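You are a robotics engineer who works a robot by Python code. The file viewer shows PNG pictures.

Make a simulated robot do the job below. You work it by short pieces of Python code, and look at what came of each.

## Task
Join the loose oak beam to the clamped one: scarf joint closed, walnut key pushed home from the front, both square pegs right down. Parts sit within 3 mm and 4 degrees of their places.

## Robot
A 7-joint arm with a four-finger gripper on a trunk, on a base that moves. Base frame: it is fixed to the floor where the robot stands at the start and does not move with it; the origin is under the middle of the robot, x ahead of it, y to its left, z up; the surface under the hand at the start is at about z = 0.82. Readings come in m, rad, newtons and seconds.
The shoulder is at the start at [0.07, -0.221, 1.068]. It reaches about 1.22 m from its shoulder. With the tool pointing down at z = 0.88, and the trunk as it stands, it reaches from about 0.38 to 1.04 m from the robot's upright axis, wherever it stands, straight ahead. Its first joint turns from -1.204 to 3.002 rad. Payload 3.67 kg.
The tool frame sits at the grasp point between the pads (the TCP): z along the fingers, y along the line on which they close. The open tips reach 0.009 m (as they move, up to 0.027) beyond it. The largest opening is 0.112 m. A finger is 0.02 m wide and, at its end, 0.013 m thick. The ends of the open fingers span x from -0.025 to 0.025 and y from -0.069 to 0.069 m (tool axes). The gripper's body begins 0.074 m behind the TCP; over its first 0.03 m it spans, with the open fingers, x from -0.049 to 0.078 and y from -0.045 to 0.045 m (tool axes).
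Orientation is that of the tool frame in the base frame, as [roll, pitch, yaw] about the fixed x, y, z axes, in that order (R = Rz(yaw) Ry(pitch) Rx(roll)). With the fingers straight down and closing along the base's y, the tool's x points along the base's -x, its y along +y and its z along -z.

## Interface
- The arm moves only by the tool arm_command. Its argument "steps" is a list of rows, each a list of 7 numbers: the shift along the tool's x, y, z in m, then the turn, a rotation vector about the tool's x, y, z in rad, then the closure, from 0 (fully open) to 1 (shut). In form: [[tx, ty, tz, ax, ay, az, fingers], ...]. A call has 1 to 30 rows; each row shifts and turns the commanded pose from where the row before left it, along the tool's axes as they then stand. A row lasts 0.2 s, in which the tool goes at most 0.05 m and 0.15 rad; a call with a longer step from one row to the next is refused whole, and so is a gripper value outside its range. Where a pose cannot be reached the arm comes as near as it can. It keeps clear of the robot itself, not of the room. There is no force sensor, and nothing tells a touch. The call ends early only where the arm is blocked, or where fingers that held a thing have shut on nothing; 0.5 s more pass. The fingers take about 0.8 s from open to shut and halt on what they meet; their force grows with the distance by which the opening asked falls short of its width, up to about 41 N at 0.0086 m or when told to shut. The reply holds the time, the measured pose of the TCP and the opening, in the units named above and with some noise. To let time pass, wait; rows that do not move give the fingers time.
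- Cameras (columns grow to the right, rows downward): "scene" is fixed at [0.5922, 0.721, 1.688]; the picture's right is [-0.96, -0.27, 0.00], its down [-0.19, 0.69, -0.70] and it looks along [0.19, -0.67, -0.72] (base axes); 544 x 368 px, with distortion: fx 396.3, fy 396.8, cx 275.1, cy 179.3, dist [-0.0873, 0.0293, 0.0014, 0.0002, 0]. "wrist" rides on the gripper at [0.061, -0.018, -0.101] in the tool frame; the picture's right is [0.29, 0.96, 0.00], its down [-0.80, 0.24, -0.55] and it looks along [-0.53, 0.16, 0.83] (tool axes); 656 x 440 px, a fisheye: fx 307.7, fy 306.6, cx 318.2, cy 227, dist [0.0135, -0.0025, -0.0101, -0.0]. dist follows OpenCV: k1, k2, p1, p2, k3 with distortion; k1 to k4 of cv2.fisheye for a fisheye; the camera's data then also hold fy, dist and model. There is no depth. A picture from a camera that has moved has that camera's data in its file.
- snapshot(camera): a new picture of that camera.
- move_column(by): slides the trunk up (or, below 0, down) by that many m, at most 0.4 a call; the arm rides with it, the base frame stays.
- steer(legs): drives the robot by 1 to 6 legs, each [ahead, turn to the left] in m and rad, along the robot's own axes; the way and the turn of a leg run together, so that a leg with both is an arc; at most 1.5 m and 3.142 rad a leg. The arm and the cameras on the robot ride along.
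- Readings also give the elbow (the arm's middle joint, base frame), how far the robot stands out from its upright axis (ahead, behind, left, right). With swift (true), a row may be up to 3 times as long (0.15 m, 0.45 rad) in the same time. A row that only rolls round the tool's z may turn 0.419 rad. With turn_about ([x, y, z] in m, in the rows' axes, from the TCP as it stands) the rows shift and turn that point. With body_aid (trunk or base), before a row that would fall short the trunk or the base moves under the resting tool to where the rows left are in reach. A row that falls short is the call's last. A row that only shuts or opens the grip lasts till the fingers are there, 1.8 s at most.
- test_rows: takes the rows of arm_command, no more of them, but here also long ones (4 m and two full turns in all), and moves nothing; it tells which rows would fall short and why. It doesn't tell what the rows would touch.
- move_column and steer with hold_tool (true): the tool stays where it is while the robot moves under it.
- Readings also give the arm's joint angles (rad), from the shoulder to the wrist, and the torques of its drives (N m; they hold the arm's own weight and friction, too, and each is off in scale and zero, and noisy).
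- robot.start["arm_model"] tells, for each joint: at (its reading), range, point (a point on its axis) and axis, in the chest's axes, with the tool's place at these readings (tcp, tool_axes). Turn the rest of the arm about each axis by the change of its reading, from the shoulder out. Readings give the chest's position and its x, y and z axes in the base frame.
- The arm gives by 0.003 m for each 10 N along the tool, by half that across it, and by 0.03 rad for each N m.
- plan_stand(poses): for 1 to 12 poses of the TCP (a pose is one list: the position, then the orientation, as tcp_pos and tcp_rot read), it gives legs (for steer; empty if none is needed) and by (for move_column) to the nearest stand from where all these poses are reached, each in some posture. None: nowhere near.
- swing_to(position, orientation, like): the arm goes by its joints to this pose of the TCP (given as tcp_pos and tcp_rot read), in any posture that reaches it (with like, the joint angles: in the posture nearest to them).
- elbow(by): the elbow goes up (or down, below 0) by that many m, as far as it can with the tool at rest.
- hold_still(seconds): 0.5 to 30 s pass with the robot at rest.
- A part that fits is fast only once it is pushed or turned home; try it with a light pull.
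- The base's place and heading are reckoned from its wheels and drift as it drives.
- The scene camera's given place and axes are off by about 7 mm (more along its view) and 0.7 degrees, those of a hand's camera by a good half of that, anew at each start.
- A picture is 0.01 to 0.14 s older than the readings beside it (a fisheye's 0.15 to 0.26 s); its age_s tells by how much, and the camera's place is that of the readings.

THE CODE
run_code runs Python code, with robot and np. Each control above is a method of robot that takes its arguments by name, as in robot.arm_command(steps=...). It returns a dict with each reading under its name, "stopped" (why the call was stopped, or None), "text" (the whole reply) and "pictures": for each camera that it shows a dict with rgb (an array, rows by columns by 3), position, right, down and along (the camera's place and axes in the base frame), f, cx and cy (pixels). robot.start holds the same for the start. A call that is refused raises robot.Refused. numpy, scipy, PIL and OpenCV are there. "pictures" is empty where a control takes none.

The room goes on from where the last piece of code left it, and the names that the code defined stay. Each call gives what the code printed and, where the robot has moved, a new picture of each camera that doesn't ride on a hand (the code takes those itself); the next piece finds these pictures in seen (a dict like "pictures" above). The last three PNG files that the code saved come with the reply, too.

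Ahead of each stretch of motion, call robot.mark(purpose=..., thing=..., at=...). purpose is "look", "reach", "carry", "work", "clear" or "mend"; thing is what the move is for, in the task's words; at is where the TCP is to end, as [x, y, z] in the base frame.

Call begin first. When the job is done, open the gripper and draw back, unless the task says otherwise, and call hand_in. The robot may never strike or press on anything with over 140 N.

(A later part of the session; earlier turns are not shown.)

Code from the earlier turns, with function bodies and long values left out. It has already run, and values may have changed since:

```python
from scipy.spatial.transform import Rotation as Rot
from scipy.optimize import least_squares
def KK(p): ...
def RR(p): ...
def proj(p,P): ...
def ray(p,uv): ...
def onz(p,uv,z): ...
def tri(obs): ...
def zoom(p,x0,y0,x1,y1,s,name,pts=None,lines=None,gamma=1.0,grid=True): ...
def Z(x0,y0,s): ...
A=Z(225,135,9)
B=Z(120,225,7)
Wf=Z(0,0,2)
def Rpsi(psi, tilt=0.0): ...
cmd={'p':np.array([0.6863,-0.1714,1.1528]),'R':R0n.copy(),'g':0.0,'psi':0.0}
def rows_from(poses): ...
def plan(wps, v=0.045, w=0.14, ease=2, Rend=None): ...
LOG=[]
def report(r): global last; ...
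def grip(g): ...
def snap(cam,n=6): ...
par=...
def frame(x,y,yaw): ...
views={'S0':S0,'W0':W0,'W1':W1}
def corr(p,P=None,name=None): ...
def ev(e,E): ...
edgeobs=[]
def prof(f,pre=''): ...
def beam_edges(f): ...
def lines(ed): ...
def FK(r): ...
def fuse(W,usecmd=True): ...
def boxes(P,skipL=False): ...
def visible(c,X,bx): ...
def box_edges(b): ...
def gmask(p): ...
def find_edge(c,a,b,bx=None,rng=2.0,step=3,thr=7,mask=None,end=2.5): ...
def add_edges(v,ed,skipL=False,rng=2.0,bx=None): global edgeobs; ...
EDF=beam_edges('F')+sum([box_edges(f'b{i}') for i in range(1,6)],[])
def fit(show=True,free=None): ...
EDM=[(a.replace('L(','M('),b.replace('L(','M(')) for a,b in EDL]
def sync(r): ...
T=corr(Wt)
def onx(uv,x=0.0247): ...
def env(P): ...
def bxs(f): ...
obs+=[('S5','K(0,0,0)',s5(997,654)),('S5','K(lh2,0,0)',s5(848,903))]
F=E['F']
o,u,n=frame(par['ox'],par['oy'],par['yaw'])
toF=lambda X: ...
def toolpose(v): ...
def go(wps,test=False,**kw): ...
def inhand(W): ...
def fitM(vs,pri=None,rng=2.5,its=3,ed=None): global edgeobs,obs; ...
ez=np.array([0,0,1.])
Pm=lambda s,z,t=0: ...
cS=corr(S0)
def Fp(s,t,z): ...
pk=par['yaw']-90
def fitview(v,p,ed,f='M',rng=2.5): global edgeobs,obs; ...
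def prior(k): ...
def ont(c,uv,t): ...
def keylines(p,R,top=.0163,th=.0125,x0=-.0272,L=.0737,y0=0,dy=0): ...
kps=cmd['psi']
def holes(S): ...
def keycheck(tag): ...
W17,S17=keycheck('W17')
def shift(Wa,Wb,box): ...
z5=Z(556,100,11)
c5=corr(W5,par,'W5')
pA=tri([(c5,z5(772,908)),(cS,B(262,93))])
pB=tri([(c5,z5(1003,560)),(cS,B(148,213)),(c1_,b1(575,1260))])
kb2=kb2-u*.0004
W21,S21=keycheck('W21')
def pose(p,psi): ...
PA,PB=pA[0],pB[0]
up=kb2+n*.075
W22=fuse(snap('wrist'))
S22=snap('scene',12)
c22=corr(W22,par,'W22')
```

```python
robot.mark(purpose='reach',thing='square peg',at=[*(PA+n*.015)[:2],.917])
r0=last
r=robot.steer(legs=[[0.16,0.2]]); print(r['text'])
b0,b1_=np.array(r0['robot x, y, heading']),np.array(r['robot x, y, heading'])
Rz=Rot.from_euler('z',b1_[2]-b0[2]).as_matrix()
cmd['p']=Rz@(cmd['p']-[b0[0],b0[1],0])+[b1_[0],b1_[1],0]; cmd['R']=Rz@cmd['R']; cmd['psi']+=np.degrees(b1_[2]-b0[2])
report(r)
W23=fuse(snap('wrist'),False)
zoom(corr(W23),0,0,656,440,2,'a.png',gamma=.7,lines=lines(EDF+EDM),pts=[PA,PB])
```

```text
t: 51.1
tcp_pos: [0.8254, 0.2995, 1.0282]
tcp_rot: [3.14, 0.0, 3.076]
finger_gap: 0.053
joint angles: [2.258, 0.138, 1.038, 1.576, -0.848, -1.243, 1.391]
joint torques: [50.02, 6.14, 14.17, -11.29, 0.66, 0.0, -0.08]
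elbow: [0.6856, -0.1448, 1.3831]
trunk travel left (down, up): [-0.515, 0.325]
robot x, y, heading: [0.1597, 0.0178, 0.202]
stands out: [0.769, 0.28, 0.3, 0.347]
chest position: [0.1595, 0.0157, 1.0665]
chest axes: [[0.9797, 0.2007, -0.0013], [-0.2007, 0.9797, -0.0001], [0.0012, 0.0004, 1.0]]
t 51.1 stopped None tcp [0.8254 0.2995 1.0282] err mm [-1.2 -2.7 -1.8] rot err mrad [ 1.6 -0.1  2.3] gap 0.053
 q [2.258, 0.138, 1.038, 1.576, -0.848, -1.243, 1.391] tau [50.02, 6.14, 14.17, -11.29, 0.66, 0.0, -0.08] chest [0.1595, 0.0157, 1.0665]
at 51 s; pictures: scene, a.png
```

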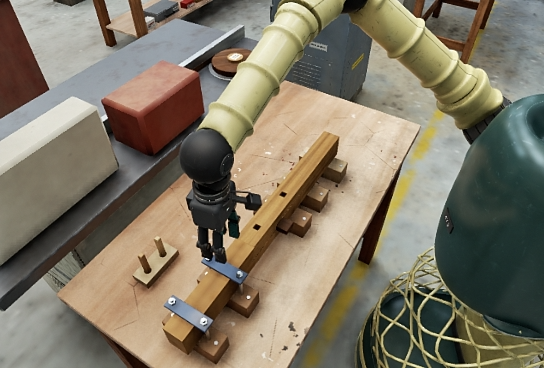

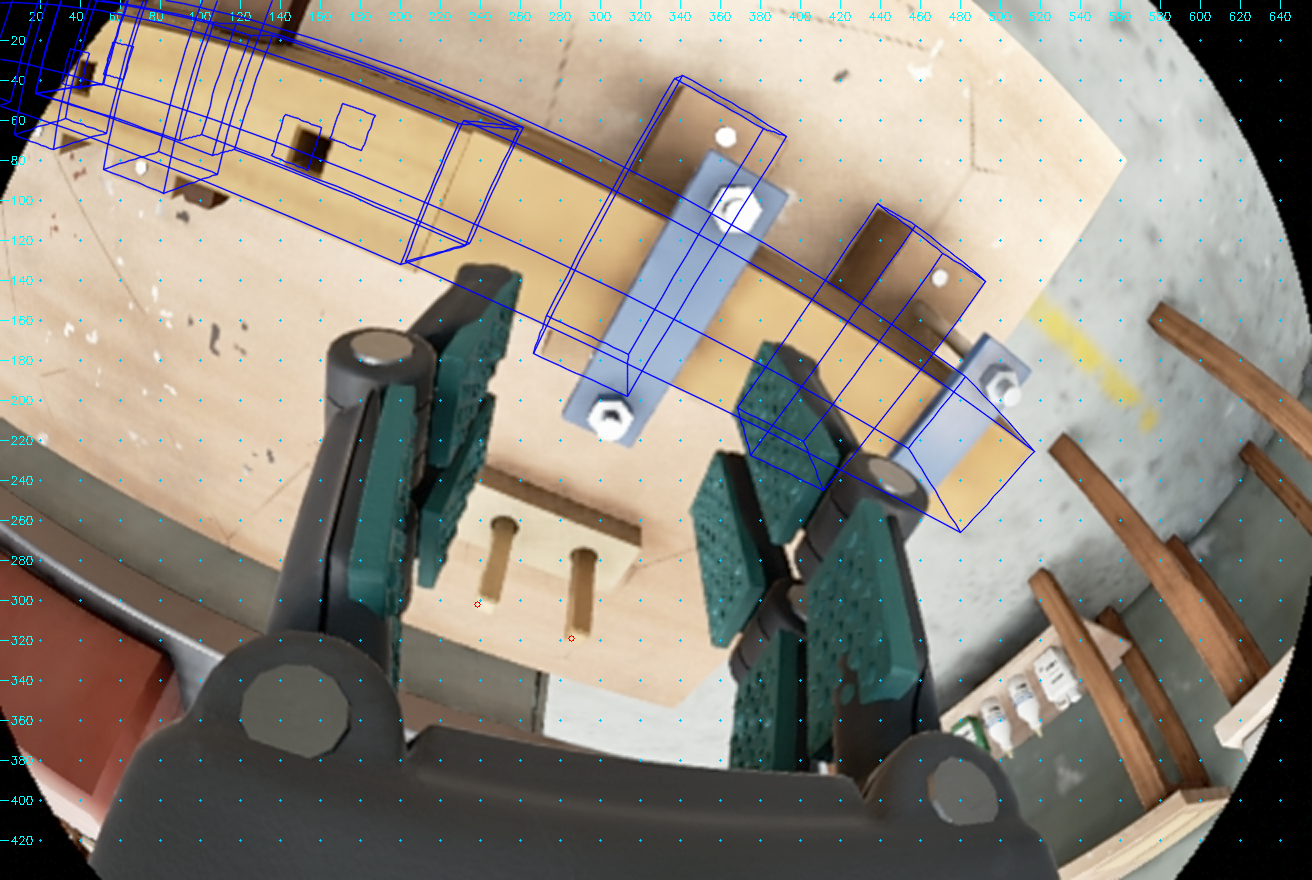

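```python
_pr=prior
def prior(k):
    if k.startswith('W23n'): return .006 if int(k[-1])<3 else .008
    return _pr(k)
obs+=[('W23',e,Wf(*uv)) for e,uv in[('F(b4,-bs,.001)',(726,137)),('F(b5,-bs,.001)',(939.5,278)),('F(b3,bs,.001)',(141,166)),('M(0,0,0)',(310,151)),('F(b4-bw,bl,0)',(543,355)),('F(send,w,H)',(965,533)),('F(send,-w,H)',(1037,452))]]
views['W23']=W23; fit(free=None,show=False) if False else None
for i in range(6): par[f'W23n{i}']=0.
sv=edgeobs;edgeobs=[];fit(free=[f'W23n{i}' for i in range(6)]);edgeobs=sv
obs=[q for q in obs if not(q[0]=='W23' and 'bs' not in q[1])]
c23=fitview('W23',W23,EDF+EDM)
p,R=toolpose('W23');print((p-W23['tp'])*1e3,Rot.from_matrix(R@W23['tR'].T).as_rotvec()*1e3,'vs cmd',(p-cmd['p'])*1e3,Rot.from_matrix(R@cmd['R'].T).as_rotvec()*1e3)
p_,R_=toolpose('W22');print('before',(p_-W22['tp'])*1e3,Rot.from_matrix(R_@W22['tR'].T).as_rotvec()*1e3,'vs cmd',(p_-W22['cmd']['p'])*1e3,Rot.from_matrix(R_@W22['cmd']['R'].T).as_rotvec()*1e3)
zoom(c23,0,0,656,440,2,'a.png',gamma=.7,lines=lines(EDF+EDM),pts=[PA,PB])
zoom(c23,215,225,335,335,9,'b.png',pts=[PA,PB])
zoom(c23,20,10,260,150,6,'c.png',gamma=.6)
```

```text
rms 0.8774302287700161 W23n0=-4.18(1.04), W23n1=-0.99(1.12), W23n2=-3.78(0.50), W23n3=2.53(4.63), W23n4=0.19(3.22), W23n5=6.59(1.60)
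rms 0.5408912425867187 W23n0=-3.02(0.19), W23n1=-2.06(0.22), W23n2=-5.62(0.11), W23n3=-5.10(0.96), W23n4=-0.11(0.59), W23n5=6.57(0.39)
443
[-3.5566 -3.9553  3.8615] [ 4.5925 -4.1695 -5.5488] vs cmd [-4.4631 -7.1886  1.8123] [ 6.7387 -3.9396 -3.6444]
before [-0.1457  0.8876  0.0588] [ 3.6826 -0.1395 -0.9708] vs cmd [-0.8102  0.3526  0.2845] [5.0845 1.3322 2.3625]
at 51 s; pictures: a.png, b.png, c.png
```

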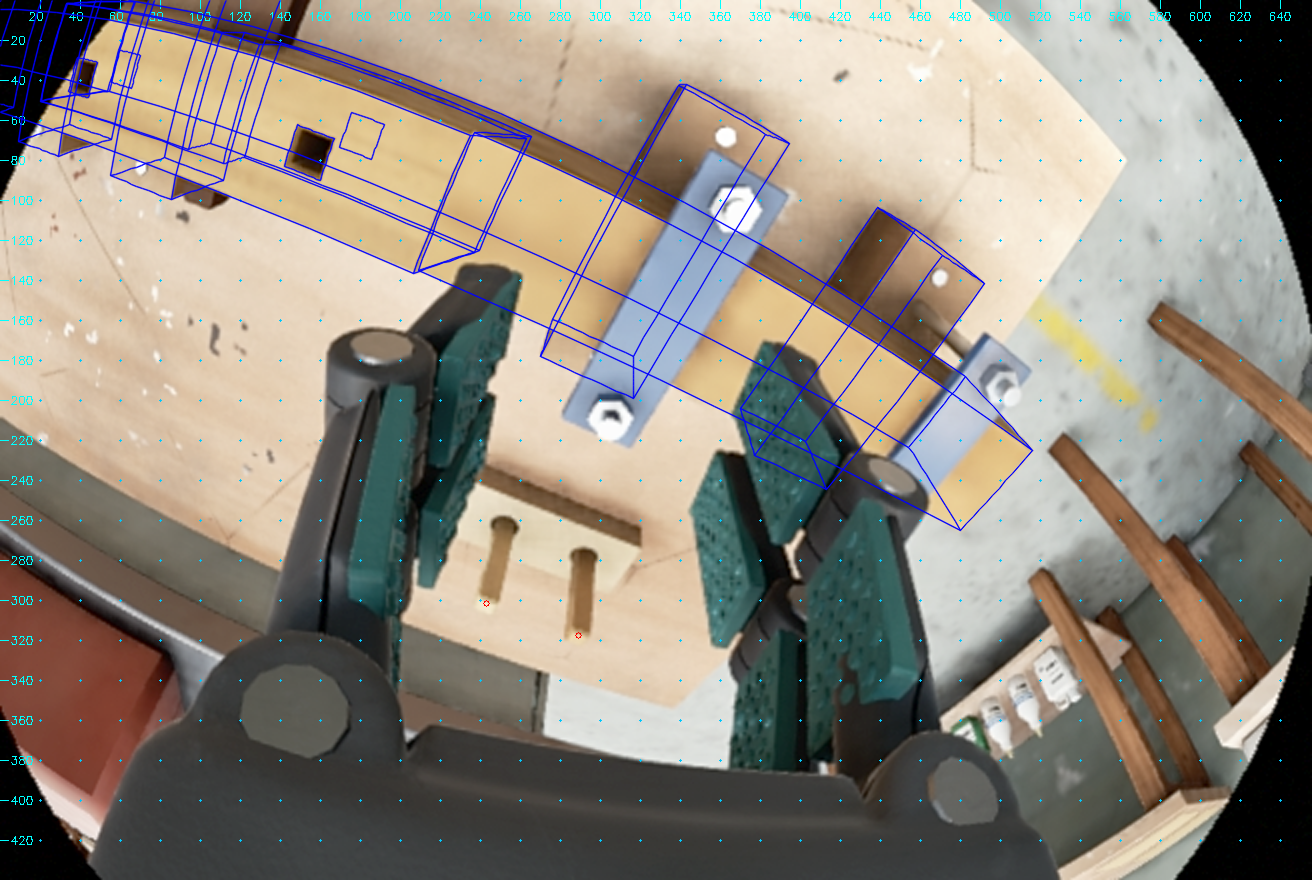

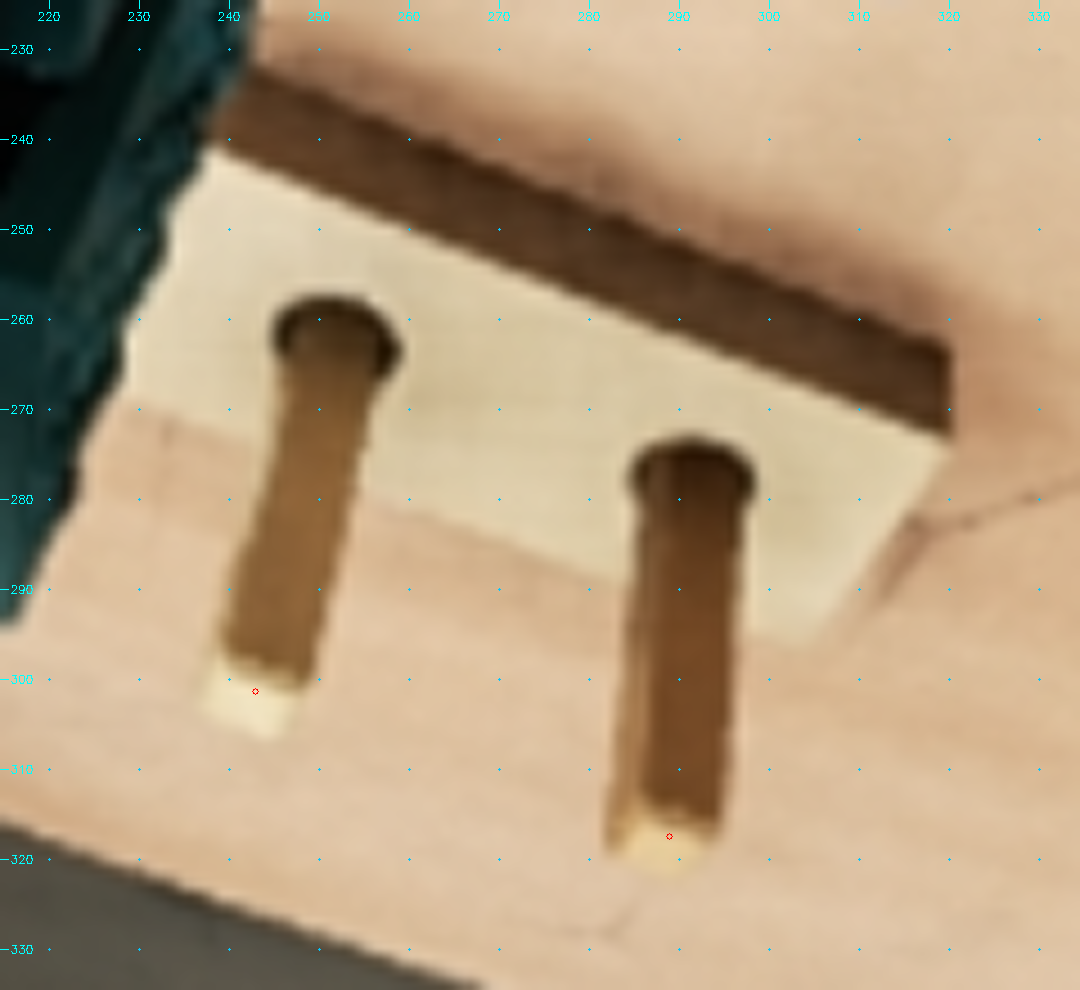

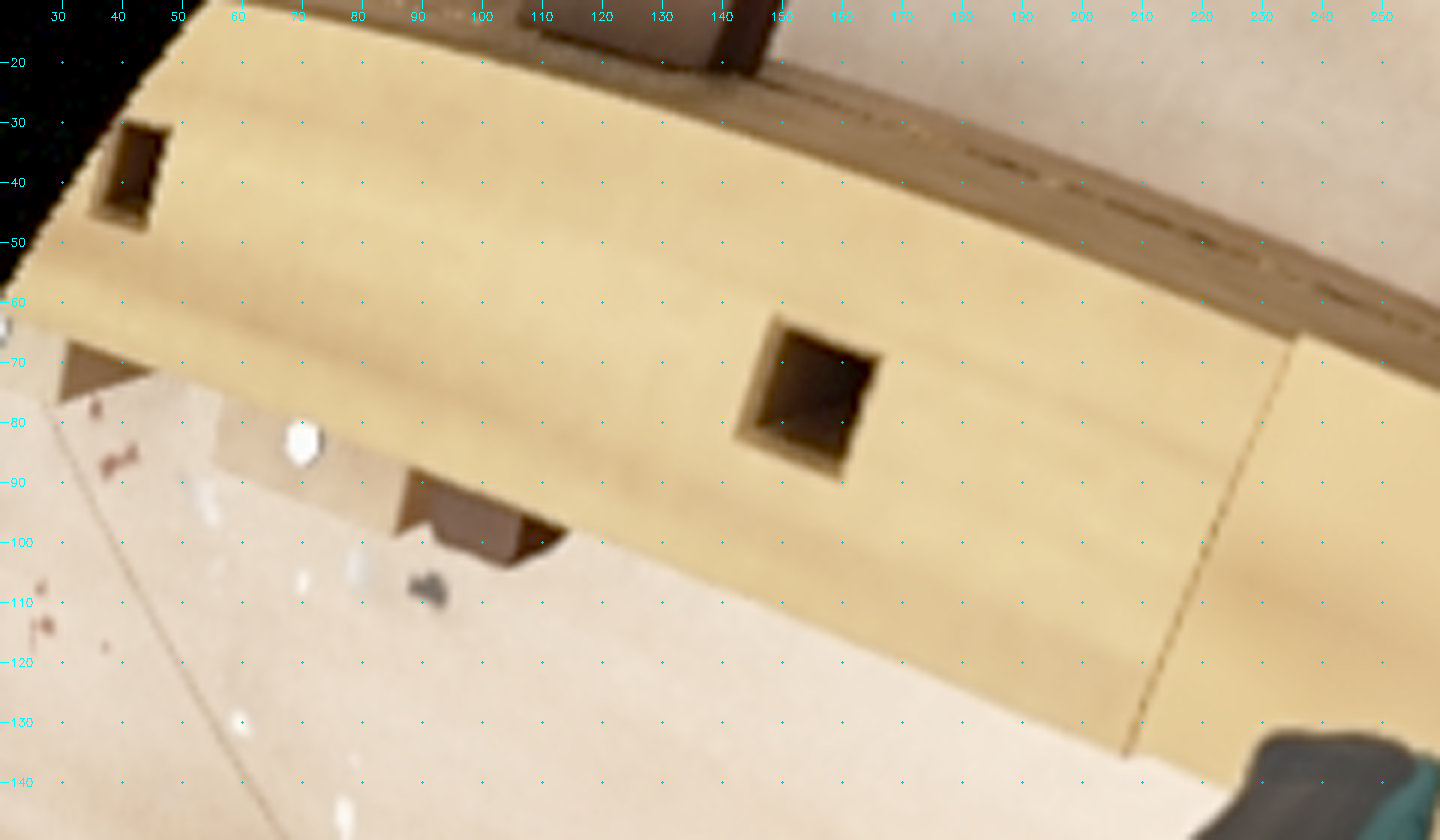

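```python
GR=Rot.from_rotvec([0.001,-0.002,-0.0046]).as_matrix(); Gc=W23['tp'].copy(); Gd=np.array([-.0034,-.0046,.0022])
G=lambda X:Gc+Gd+GR@(np.array(X)-Gc)
cmd['p']=p+np.array([.0005,0,-.001]); cmd['R']=Rot.from_rotvec([.004,-.002,-.004]).as_matrix()@cmd['R']; cmd['psi']=float(np.degrees(np.arctan2(-cmd['R'][1,0],-cmd['R'][0,0])))
def report(r):
    global last
    last=r; p=G(r['tcp_pos']);R=GR@Rot.from_euler('xyz',r['tcp_rot']).as_matrix()
    LOG.append((dict(cmd),r))
    print('t',r['t'],'stopped',r['stopped'],'tcp',p,'err mm',np.round((p-cmd['p'])*1e3,1),'rot err mrad',np.round(Rot.from_matrix(R@cmd['R'].T).as_rotvec()*1e3,1),'gap',r['finger_gap'])
    print(' q',r.get('joint angles'),'tau',r.get('joint torques'),'chest',r.get('chest position'))
def sync(r):
    p,R=G(r['tcp_pos']),GR@Rot.from_euler('xyz',r['tcp_rot']).as_matrix()
    cmd.update(p=p,R=R,psi=float(np.degrees(np.arctan2(-R[1,0],-R[0,0]))))
def wsnap(usecmd=True,n_=8):
    W=snap('wrist',n_); W['position']=G(W['position']);W['tcp']=G(W['tcp']);W['R']=GR@W['R']
    for k in('right','down','along'): W[k]=GR@W[k]
    return fuse(W,usecmd)
z23=Z(215,225,9)
PA=tri([(c5,z5(772,908)),(cS,B(262,93)),(c23,z23(252,700))]);PB=tri([(c5,z5(1003,560)),(cS,B(148,213)),(c23,z23(662,843))]);print(PA,PB);PA=PA[0];PB=PB[0]
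ga=PA+n*.015
wps=[[ga[0]-.03,ga[1]+.007,.985,pk+1,.66],[ga[0],ga[1],.948,pk,.66]]
go(wps+[[ga[0],ga[1],.91,pk,.66],[*(PB+n*.015)[:2],1.0,pk,.66],Fp(0,.015,1.06)+[pk,1],Fp(0,.015,.96)+[pk,1]],test=True,Rend=[0,0,0])
r=go(wps,v=.04,Rend=[0,0,0])
W24=wsnap(); S24=snap('scene')
zoom(corr(W24),0,0,656,440,2,'a.png',gamma=.8,pts=[PA,PB])
zoom(corr(W24),240,70,460,220,6,'b.png',pts=[PA,PB])
```

```text
(array([1.0128, 0.2593, 0.9073]), [array([0.3, 0.6]), array([-0.1,  0. ]), array([ 0.3, -0.7])]) (array([1.0279, 0.3125, 0.9068]), [array([0. , 0.2]), array([-0.1, -0.3]), array([ 0.7, -0.6])])
21 every row is in reach
t 53.8 stopped None tcp [1.0259 0.2544 0.9491] err mm [-1.4 -0.9  1.1] rot err mrad [ 4.5 -3.   4.2] gap 0.0376
 q [2.028, 0.098, 0.922, 1.126, -0.878, -1.295, 1.236] tau [61.01, 2.82, 11.71, -10.63, 0.6, 0.06, -0.17] chest [0.1583, 0.0155, 1.0661]
at 54 s; pictures: scene, a.png, b.png
```

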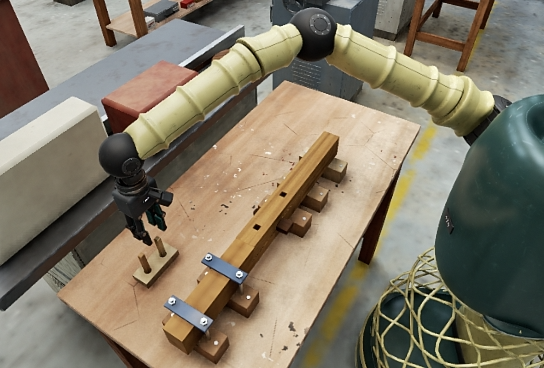

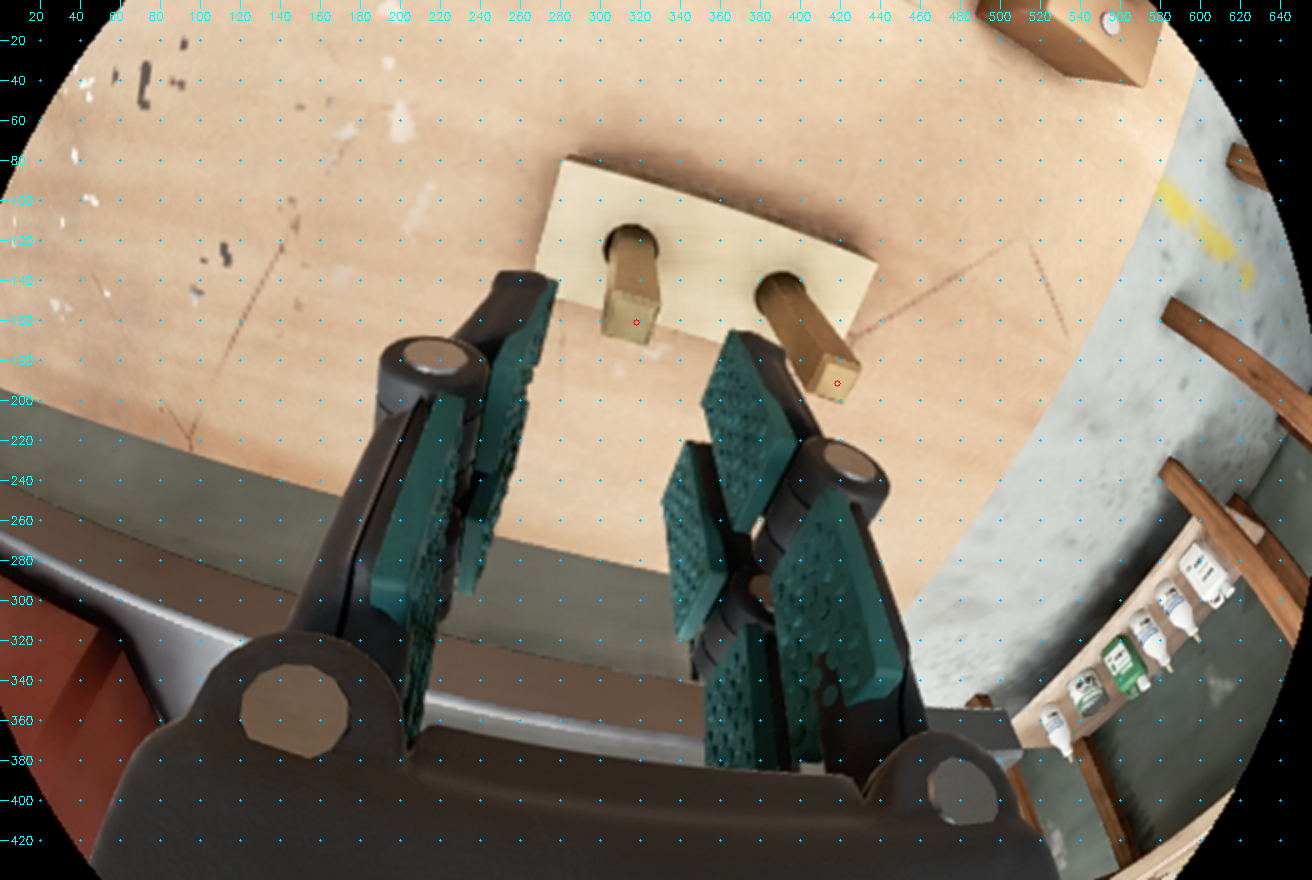

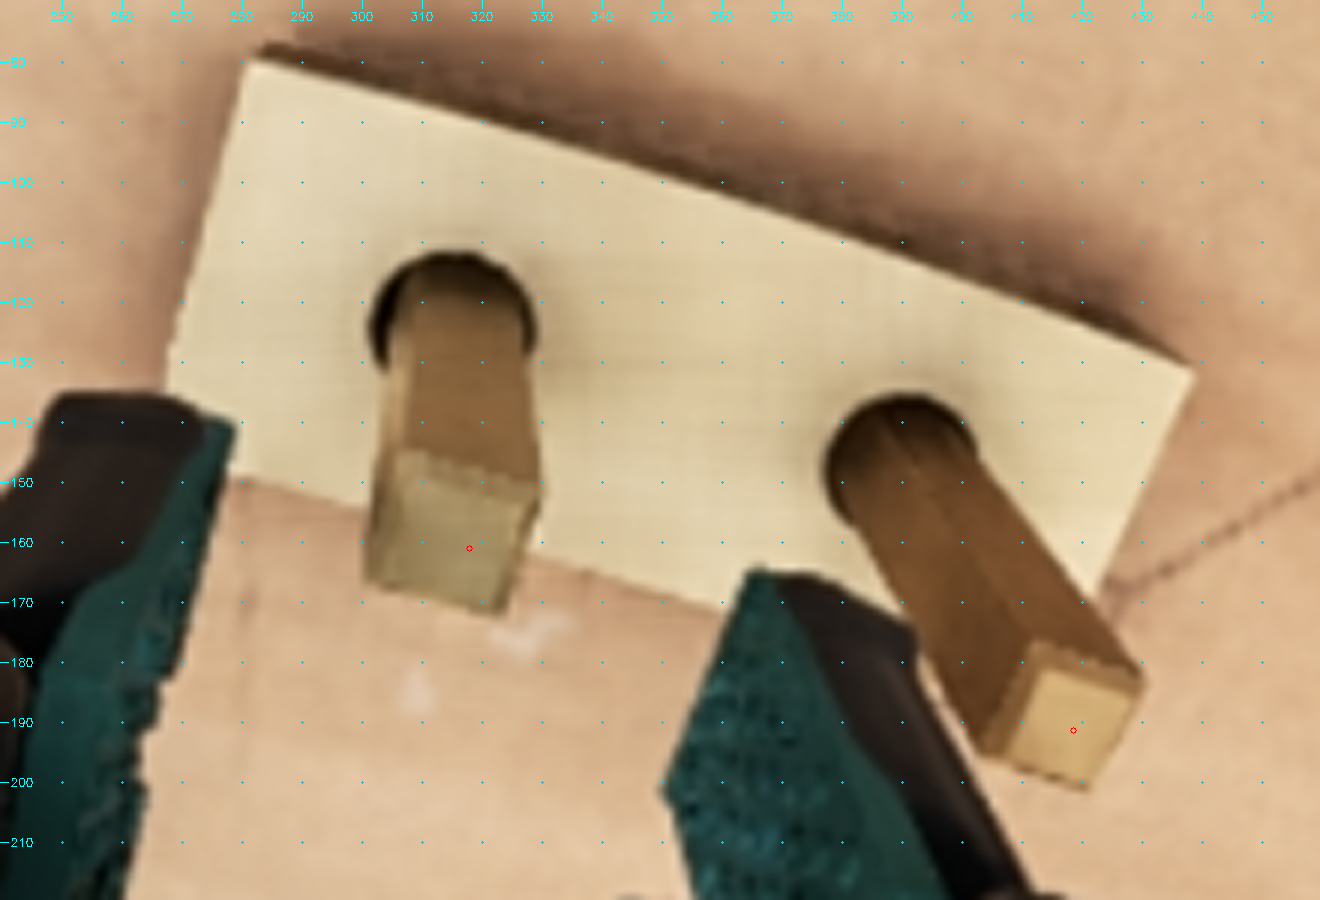

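```python
z24=Z(240,70,6);c24=corr(W24)
tl=lambda X,W=W24:(np.atleast_2d(X)-W['tp'])@W['tR']*1e3
topA=[z24(*x) for x in[(408,478),(523,508),(499,613),(385,586)]];topB=[z24(*x) for x in[(1045,668),(1134,696),(1089,788),(1005,764)]]
print(tl(onz(c24,topA,.9075)),tl(onz(c24,topB,.9075)))
print('holes',tl(onz(c24,[z24(453,329),z24(902,464)],.8395)))
print('holder',tl(onz(c24,[z24(248,60),z24(1196,373)],.8395)), tl([0.9835,0.2376,0.839]))
print(tri([(c24,np.mean(topA,0)),(cS,B(262,93)),(c23,z23(252,700))]),tri([(c24,np.mean(topB,0)),(cS,B(148,213)),(c23,z23(662,843))]))
```

```text
[[18.8867 -5.4868 40.7953]
 [19.0139  3.9562 40.8236]
 [ 9.6906  4.7981 40.8378]
 [ 9.3946 -4.7557 40.8094]] [[18.8838 50.749  40.965 ]
 [19.0215 59.7262 40.9919]
 [ 9.4147 59.8218 41.0042]
 [ 9.2385 51.2537 40.9786]]
holes [[ 14.7832  -1.1534 108.8139]
 [ 15.072   54.3115 108.9809]]
holder [[ 38.7709 -31.3943 108.6926]
 [ 38.3263  84.6447 109.0433]] [[ 37.0236 -28.0452 109.2049]]
(array([1.0128, 0.2588, 0.9076]), [array([1.5, 0.5]), array([-0. , -0.2]), array([-0.2, -0.5])]) (array([1.028 , 0.3123, 0.9066]), [array([0.2, 0.3]), array([-0.1, -0.4]), array([ 0.5, -0.7])])
at 54 s; pictures: none, as the robot has not moved
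```

```python
c0=cmd['p']+n*.0006-u*.0005-ez*.029
robot.mark(purpose='reach',thing='square peg',at=list(c0))
r=go([list(c0)+[pk,.72]],v=.015,ease=1)
r=robot.arm_command(steps=[[0,0,0,0,0,0,1.]]*3); cmd['g']=1.; report(r)
W25=wsnap()
zoom(corr(W25),240,70,460,270,5,'b.png',gamma=.6)
```

```text
t 54.9 stopped None tcp [1.0262 0.2543 0.9211] err mm [-1.5 -0.4  2.1] rot err mrad [ 4.5 -3.   4.2] gap 0.0317
 q [2.005, 0.094, 0.899, 1.133, -0.881, -1.257, 1.237] tau [60.73, 2.4, 12.9, -11.02, 0.61, 0.15, -0.09] chest [0.1581, 0.0154, 1.0661]
t 56.0 stopped None tcp [1.0247 0.254  0.9207] err mm [-3.  -0.7  1.7] rot err mrad [ 4.5 -3.   4.2] gap 0.012
 q [2.007, 0.094, 0.899, 1.138, -0.881, -1.255, 1.239] tau [60.8, 2.68, 13.31, -10.69, 0.5, 0.05, -0.12] chest [0.1582, 0.0155, 1.0661]
at 56 s; pictures: scene, b.png
```

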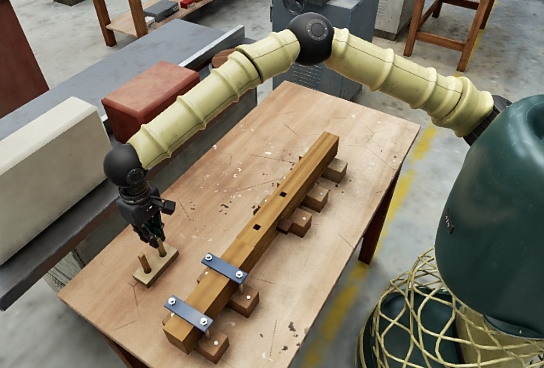

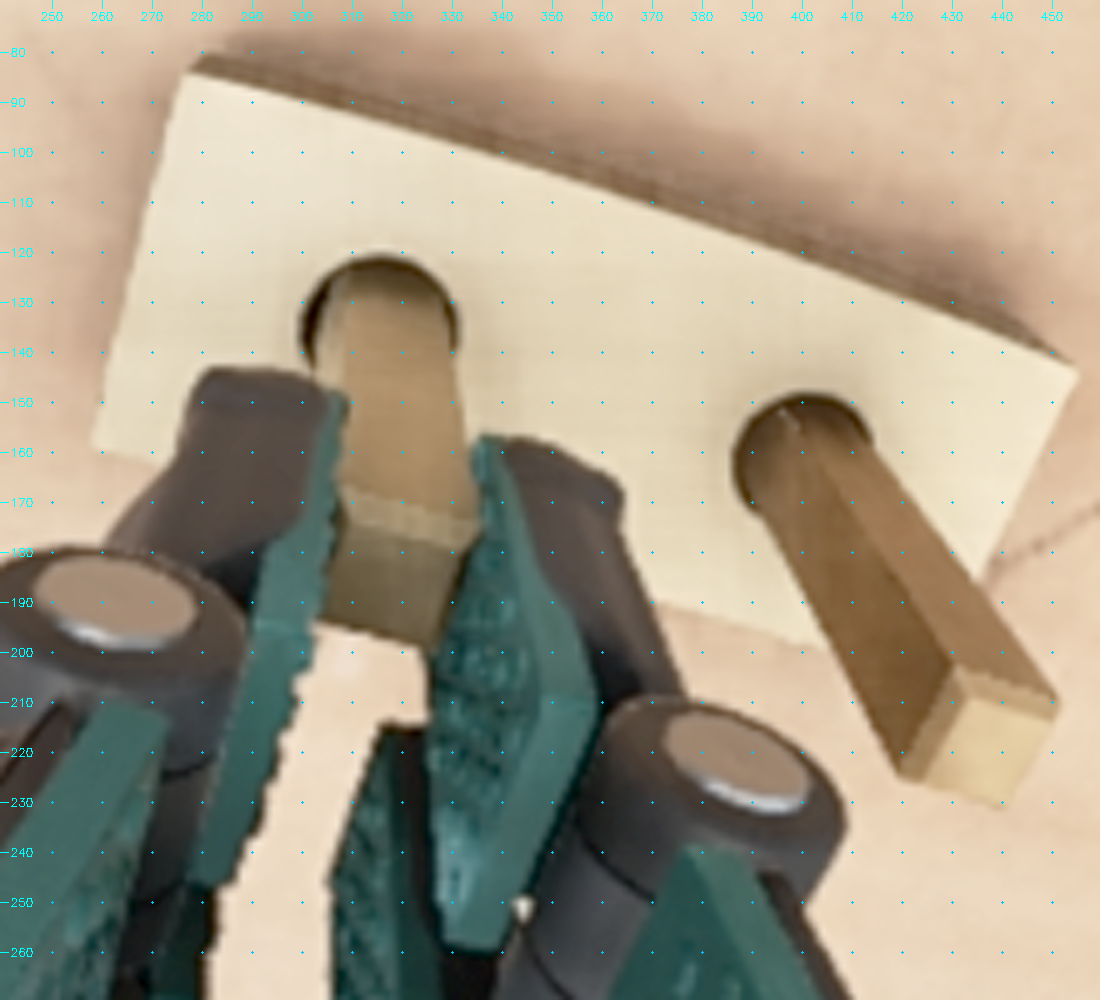

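```python
c0=cmd['p'].copy()
robot.mark(purpose='carry',thing='square peg',at=Fp(0,.015,.975))
wps=[[c0[0],c0[1],.96,pk,1],Fp(.22,.19,1.02)+[pk,1],Fp(.06,.065,1.06)+[pk,1],Fp(0.0005,.016,1.047)+[pk,1]]
r=go(wps,v=.035,ease=3)
W26=wsnap(); S26=snap('scene',10)
c26=fitview('W26',W26,EDF+EDM,rng=3)
p,R=toolpose('W26');print('tool',toF(p)*1e3,Rot.from_matrix(R@Rpsi(pk).T).as_rotvec()*1e3,toF(cmd['p'])*1e3)
zoom(c26,0,0,656,440,2,'a.png',gamma=.7,lines=lines(EDF+EDM))
zoom(c26,280,90,360,210,10,'b.png',gamma=.7)
zoom(corr(S26),250,140,320,220,14,'c.png',gamma=.7)
```

```text
t 59.5 stopped None tcp [0.769  0.0646 1.049 ] err mm [-0.3 -1.   2. ] rot err mrad [-3.  -3.   3.2] gap 0.012
 q [2.477, 0.531, 0.899, 2.009, -0.897, -1.213, 1.545] tau [38.73, -7.03, 13.32, -11.09, 0.61, 0.0, -0.31] chest [0.1581, 0.0152, 1.0664]
rms 1.1635562213326727 W26n0=2.74(0.21), W26n1=3.42(0.30), W26n2=0.41(0.28), W26n3=2.79(1.27), W26n4=-4.81(0.70), W26n5=3.22(0.52)
276
tool [[  2.4982  17.5586 181.1397]] [-4.0573  1.6532 -3.8155] [[  0.5     16.     179.0937]]
at 59 s; pictures: scene, a.png, b.png, c.png
```

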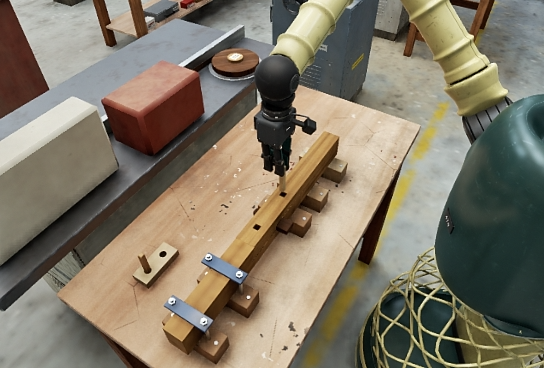

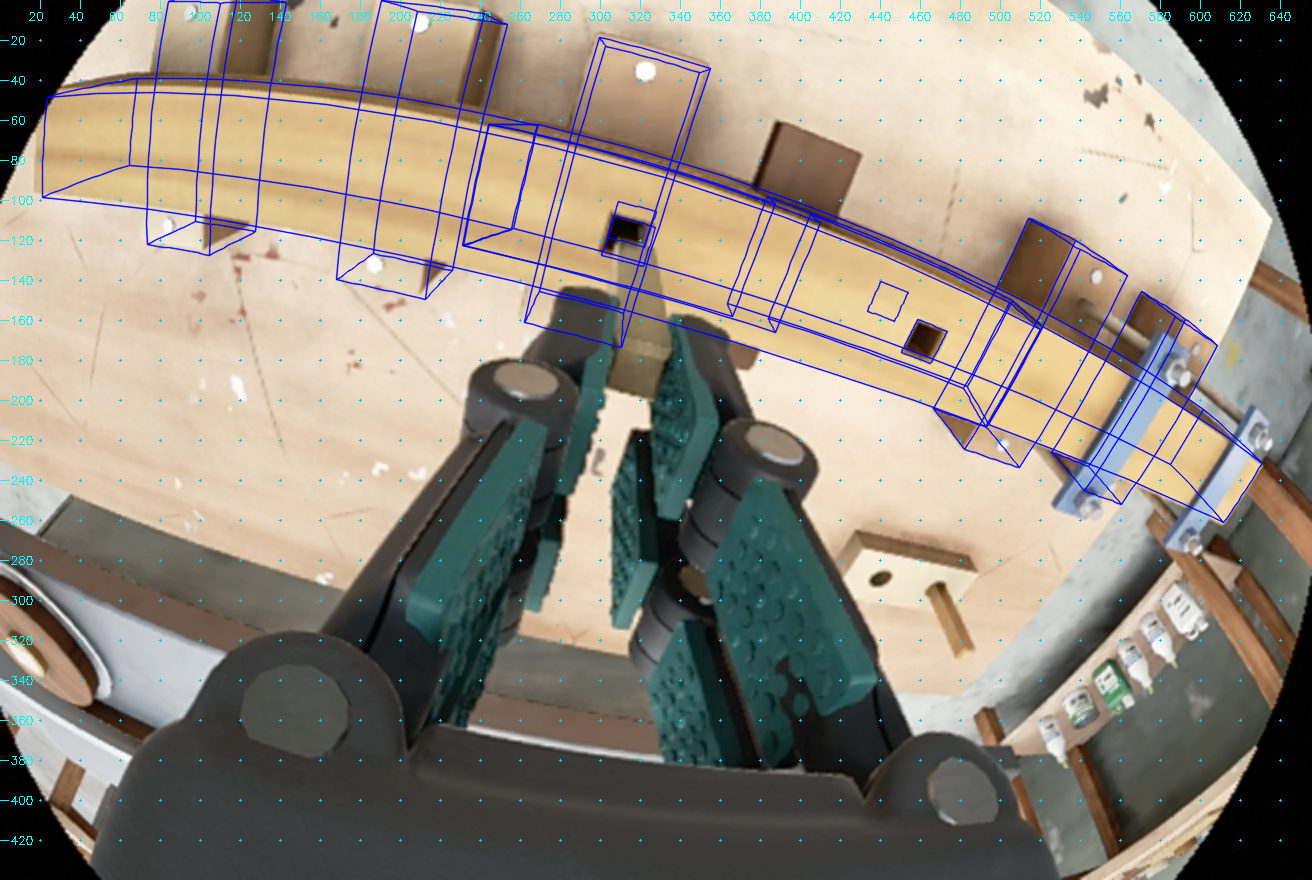

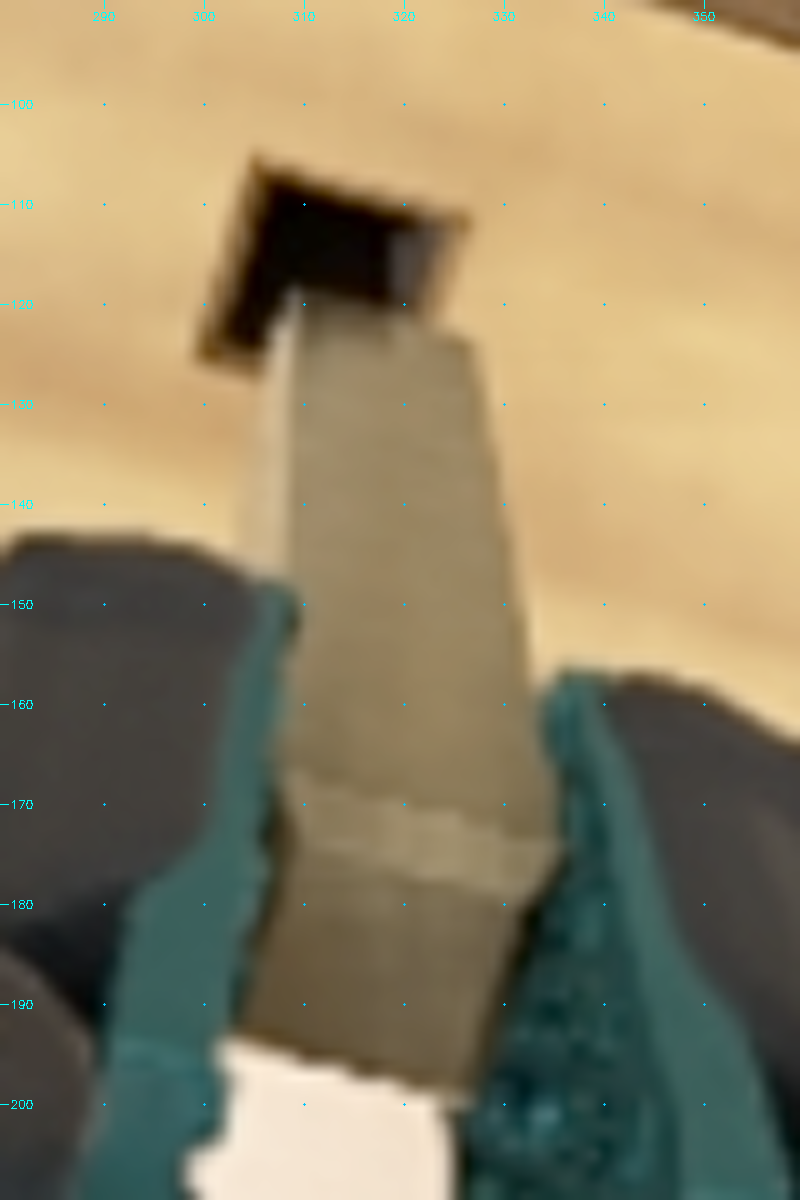

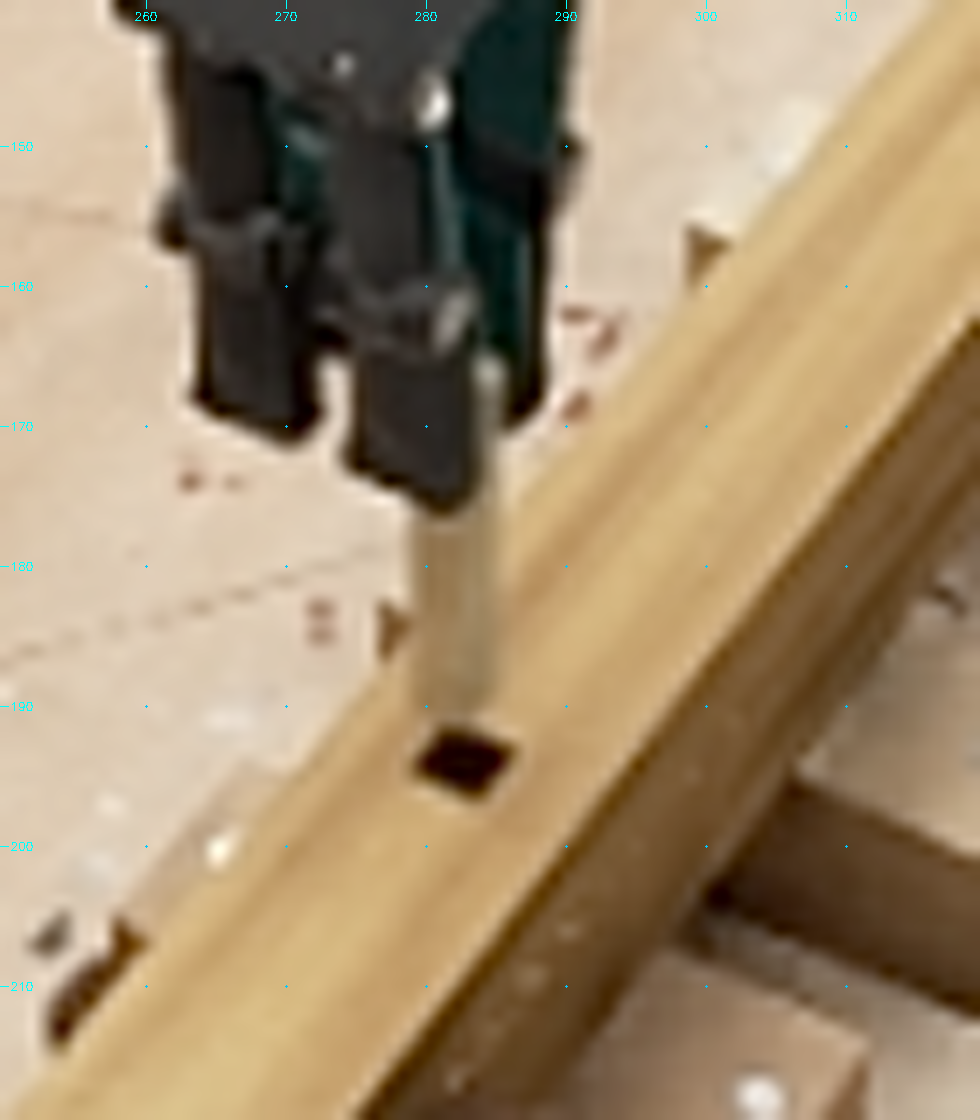

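```python
def prior(k):
    if k[0]=='W' and k[-2]=='n' and int(k[1:-2])>=23: return .003 if int(k[-1])<3 else .005
    return _pr(k)
def initpts(v,W,pts):
    global obs,edgeobs
    views[v]=W; sv,so=edgeobs,obs; edgeobs=[];obs=[(v,e,uv) for e,uv in pts]
    for i in range(6): par[f'{v}n{i}']=0.
    fit(free=[f'{v}n{i}' for i in range(6)]); edgeobs=sv; obs=[q for q in so if q[0]!=v]+[q for q in obs if 'bs' in q[1]]
z26=Z(280,90,10)
initpts('W26',W26,[('F(b3,-bs,.001)',Wf(645.5,71)),('F(b2,bs,.001)',Wf(374,264.5)),('F(b1,bs,.001)',Wf(168,226)),('F(b4,-bs,.001)',Wf(1096.5,276)),('F(b2,-bs,.001)',Wf(419.5,22)),('M(0,0,0)',Wf(924,341)),('M(lh2+lhh,lhh,0)',z26(252,151)),('M(lh2-lhh,lhh,0)',z26(474,216)),('M(lh2+lhh,-lhh,0)',z26(192,362))])
c26=fitview('W26',W26,EDF+EDM,rng=2)
p,R=toolpose('W26');print('tool',toF(p)*1e3,Rot.from_matrix(R@Rpsi(pk).T).as_rotvec()*1e3,toF(cmd['p'])*1e3)
print('hole',toF(onz(c26,[z26(252,151),z26(474,216),z26(192,362)],F(0,0,.0703)[2]))*1e3)
def ony(uv,y):
    d=ray(T,uv); return T['position']+d*((y-T['position'][1])/d[:,1])[:,None]
print('top',onz(T,[z26(297,838),z26(528,902),z26(471,1107),z26(245,1048)],.0135)*1e3)
print('top cham',onz(T,[z26(281,765),z26(566,843)],.0165)*1e3)
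for z in(.090,.095,.10): print('bottom',z,onz(T,[z26(300,288),z26(473,340)],z)*1e3)
zoom(c26,0,0,656,440,2,'a.png',gamma=.7,lines=lines(EDF+EDM))
```

```text
rms 0.6226535610306475 W26n0=2.32(0.51), W26n1=2.39(0.73), W26n2=4.33(0.55), W26n3=-0.97(3.24), W26n4=2.83(1.88), W26n5=0.33(1.27)
rms 0.5982107349450094 W26n0=2.63(0.13), W26n1=2.13(0.19), W26n2=3.58(0.12), W26n3=-3.37(0.79), W26n4=2.14(0.37), W26n5=-1.02(0.25)
688
tool [[  3.5741  18.6273 178.1809]] [-0.4801 -4.4314  3.5601] [[  0.5     16.     179.0937]]
hole [[-8.1437 -7.3145 70.3   ]
 [ 7.2918 -7.2012 70.3   ]
 [-8.0037  8.0987 70.3   ]]
top [[18.6033 -3.8848 13.5   ]
 [18.5323  5.6946 13.5   ]
 [ 8.9519  6.2981 13.5   ]
 [ 8.9686 -3.3777 13.5   ]]
top cham [[20.2411 -5.0898 16.5   ]
 [20.2287  6.9032 16.5   ]]
bottom 0.09 [[22.2646 -6.7328 90.    ]
 [22.0672  4.4534 90.    ]]
bottom 0.095 [[21.1011 -6.5278 95.    ]
 [20.8984  4.9555 95.    ]]
bottom 0.1 [[ 19.9376  -6.3227 100.    ]
 [ 19.7297   5.4576 100.    ]]
at 59 s; pictures: a.png
```

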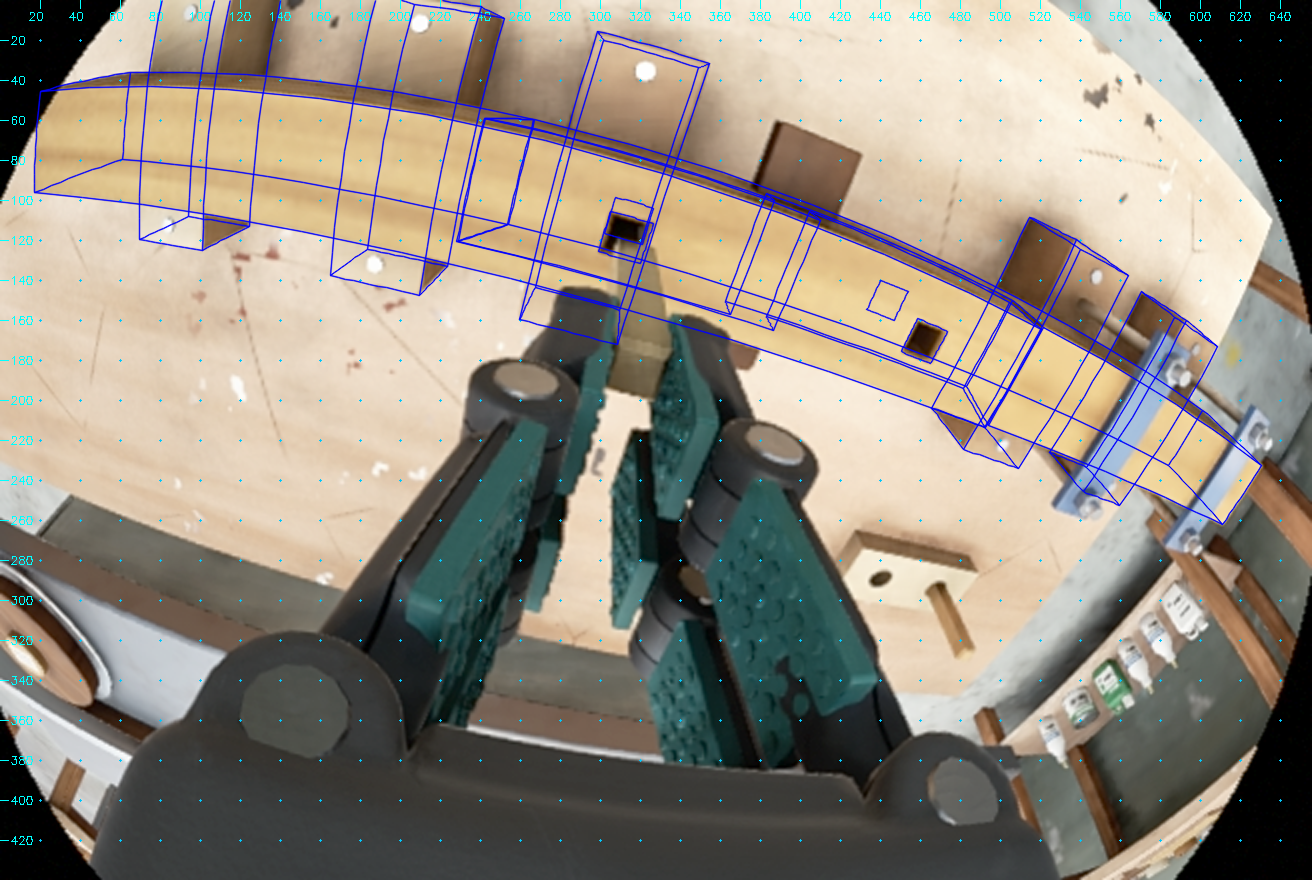

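```python
print('pad tips',onx([z26(295,590),z26(548,680)])*1e3,'knuckles',onx([Wf(526,378),Wf(775,444)],.026)*1e3)
def pegP(x,a_,b_,l):  # x: x0,y0,z0,lean x,lean y,yaw,length
    Rp=Rot.from_rotvec([-x[4],x[3],x[5]]).as_matrix(); return x[:3]+Rp@np.array([a_,b_,l])
def peglines(x,p=np.zeros(3),R=np.eye(3)):
    out=[];cs=[(1,-1),(1,1),(-1,1),(-1,-1)]
    ring=lambda h,l:[p+R@pegP(x,a_*h,b_*h,l) for a_,b_ in cs]
    rs=[ring(.0048,0),ring(.006,.003),ring(.006,x[6]-.003),ring(.0048,x[6])]
    for k,rg in enumerate(rs):
        out+=[(rg[i],rg[(i+1)%4]) for i in range(4)]
        if k<3: out+=[(rg[i],rs[k+1][i]) for i in range(4)]
    return out
def pegfit(W,pts,x0,zsd=.001):
    c=dict(T);c['rgb']=W['rgb'];c.pop('spl',None);x=np.array(x0,float);O=[]
    for it in range(3):
        def res(x):
            out=[(proj(c,pegP(x,a_,b_,l if l>=0 else x[6]+l))[0]-uv)/.5 for (a_,b_,l),uv in pts]
            for sg,d in O:
                nn=np.cross(pegP(x,.006,sg*.006,0)-c['position'],pegP(x,.006,sg*.006,.08)-c['position']);out.append(d@nn/np.linalg.norm(nn)*307/.6)
            out.append([(x[2]-x0[2])/zsd,(x[3]-x0[3])/.01,(x[6]-x0[6])/.003]); return np.concatenate(out)
        s=least_squares(res,x,loss='soft_l1',x_scale=.001);x=s.x;O=[]
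        for sg in(-1,1):
            uv,_=find_edge(c,pegP(x,.006,sg*.006,.03),pegP(x,.006,sg*.006,x[6]-.005),thr=2,rng=1.5,step=2)
            if len(uv):O.append((sg,ray(c,uv)))
    print('peg',x*1e3,'rms',np.sqrt(np.mean(s.fun**2)));return x
h=.0048
xA=pegfit(W26,[((h,-h,0),z26(297,838)),((h,h,0),z26(528,902)),((-h,h,0),z26(471,1107)),((-h,-h,0),z26(245,1048)),((.006,-.006,.003),z26(281,765)),((.006,.006,.003),z26(566,843)),((.006,-.006,-.003),z26(300,288)),((.006,.006,-.003),z26(473,340))],[.014,0,.013,0,0,0,.087])
print(toF([p+R@pegP(xA,0,0,l) for l in(0,xA[6])])*1e3)
zoom(c26,280,90,360,210,10,'b.png',gamma=.7,lines=peglines(xA,p,R))
zoom(corr(S26),265,155,300,205,24,'c.png',gamma=1,lines=peglines(xA,p,R))
zoom(corr(S26),265,155,300,205,24,'a.png',gamma=1.3)
```

```text
pad tips [[24.7    -5.9965 25.0579]
 [24.7     5.003  22.5648]] knuckles [[ 26.     -18.4161 -22.6993]
 [ 26.      18.7511 -23.1509]]
peg [ 14.2431   1.0343  12.762    1.5044 -19.435  -19.8949  87.8083] rms 0.615702875053915
[[  4.5669   4.4369 165.3571]
 [  2.9225   4.714   77.5647]]
at 59 s; pictures: b.png, c.png, a.png
```

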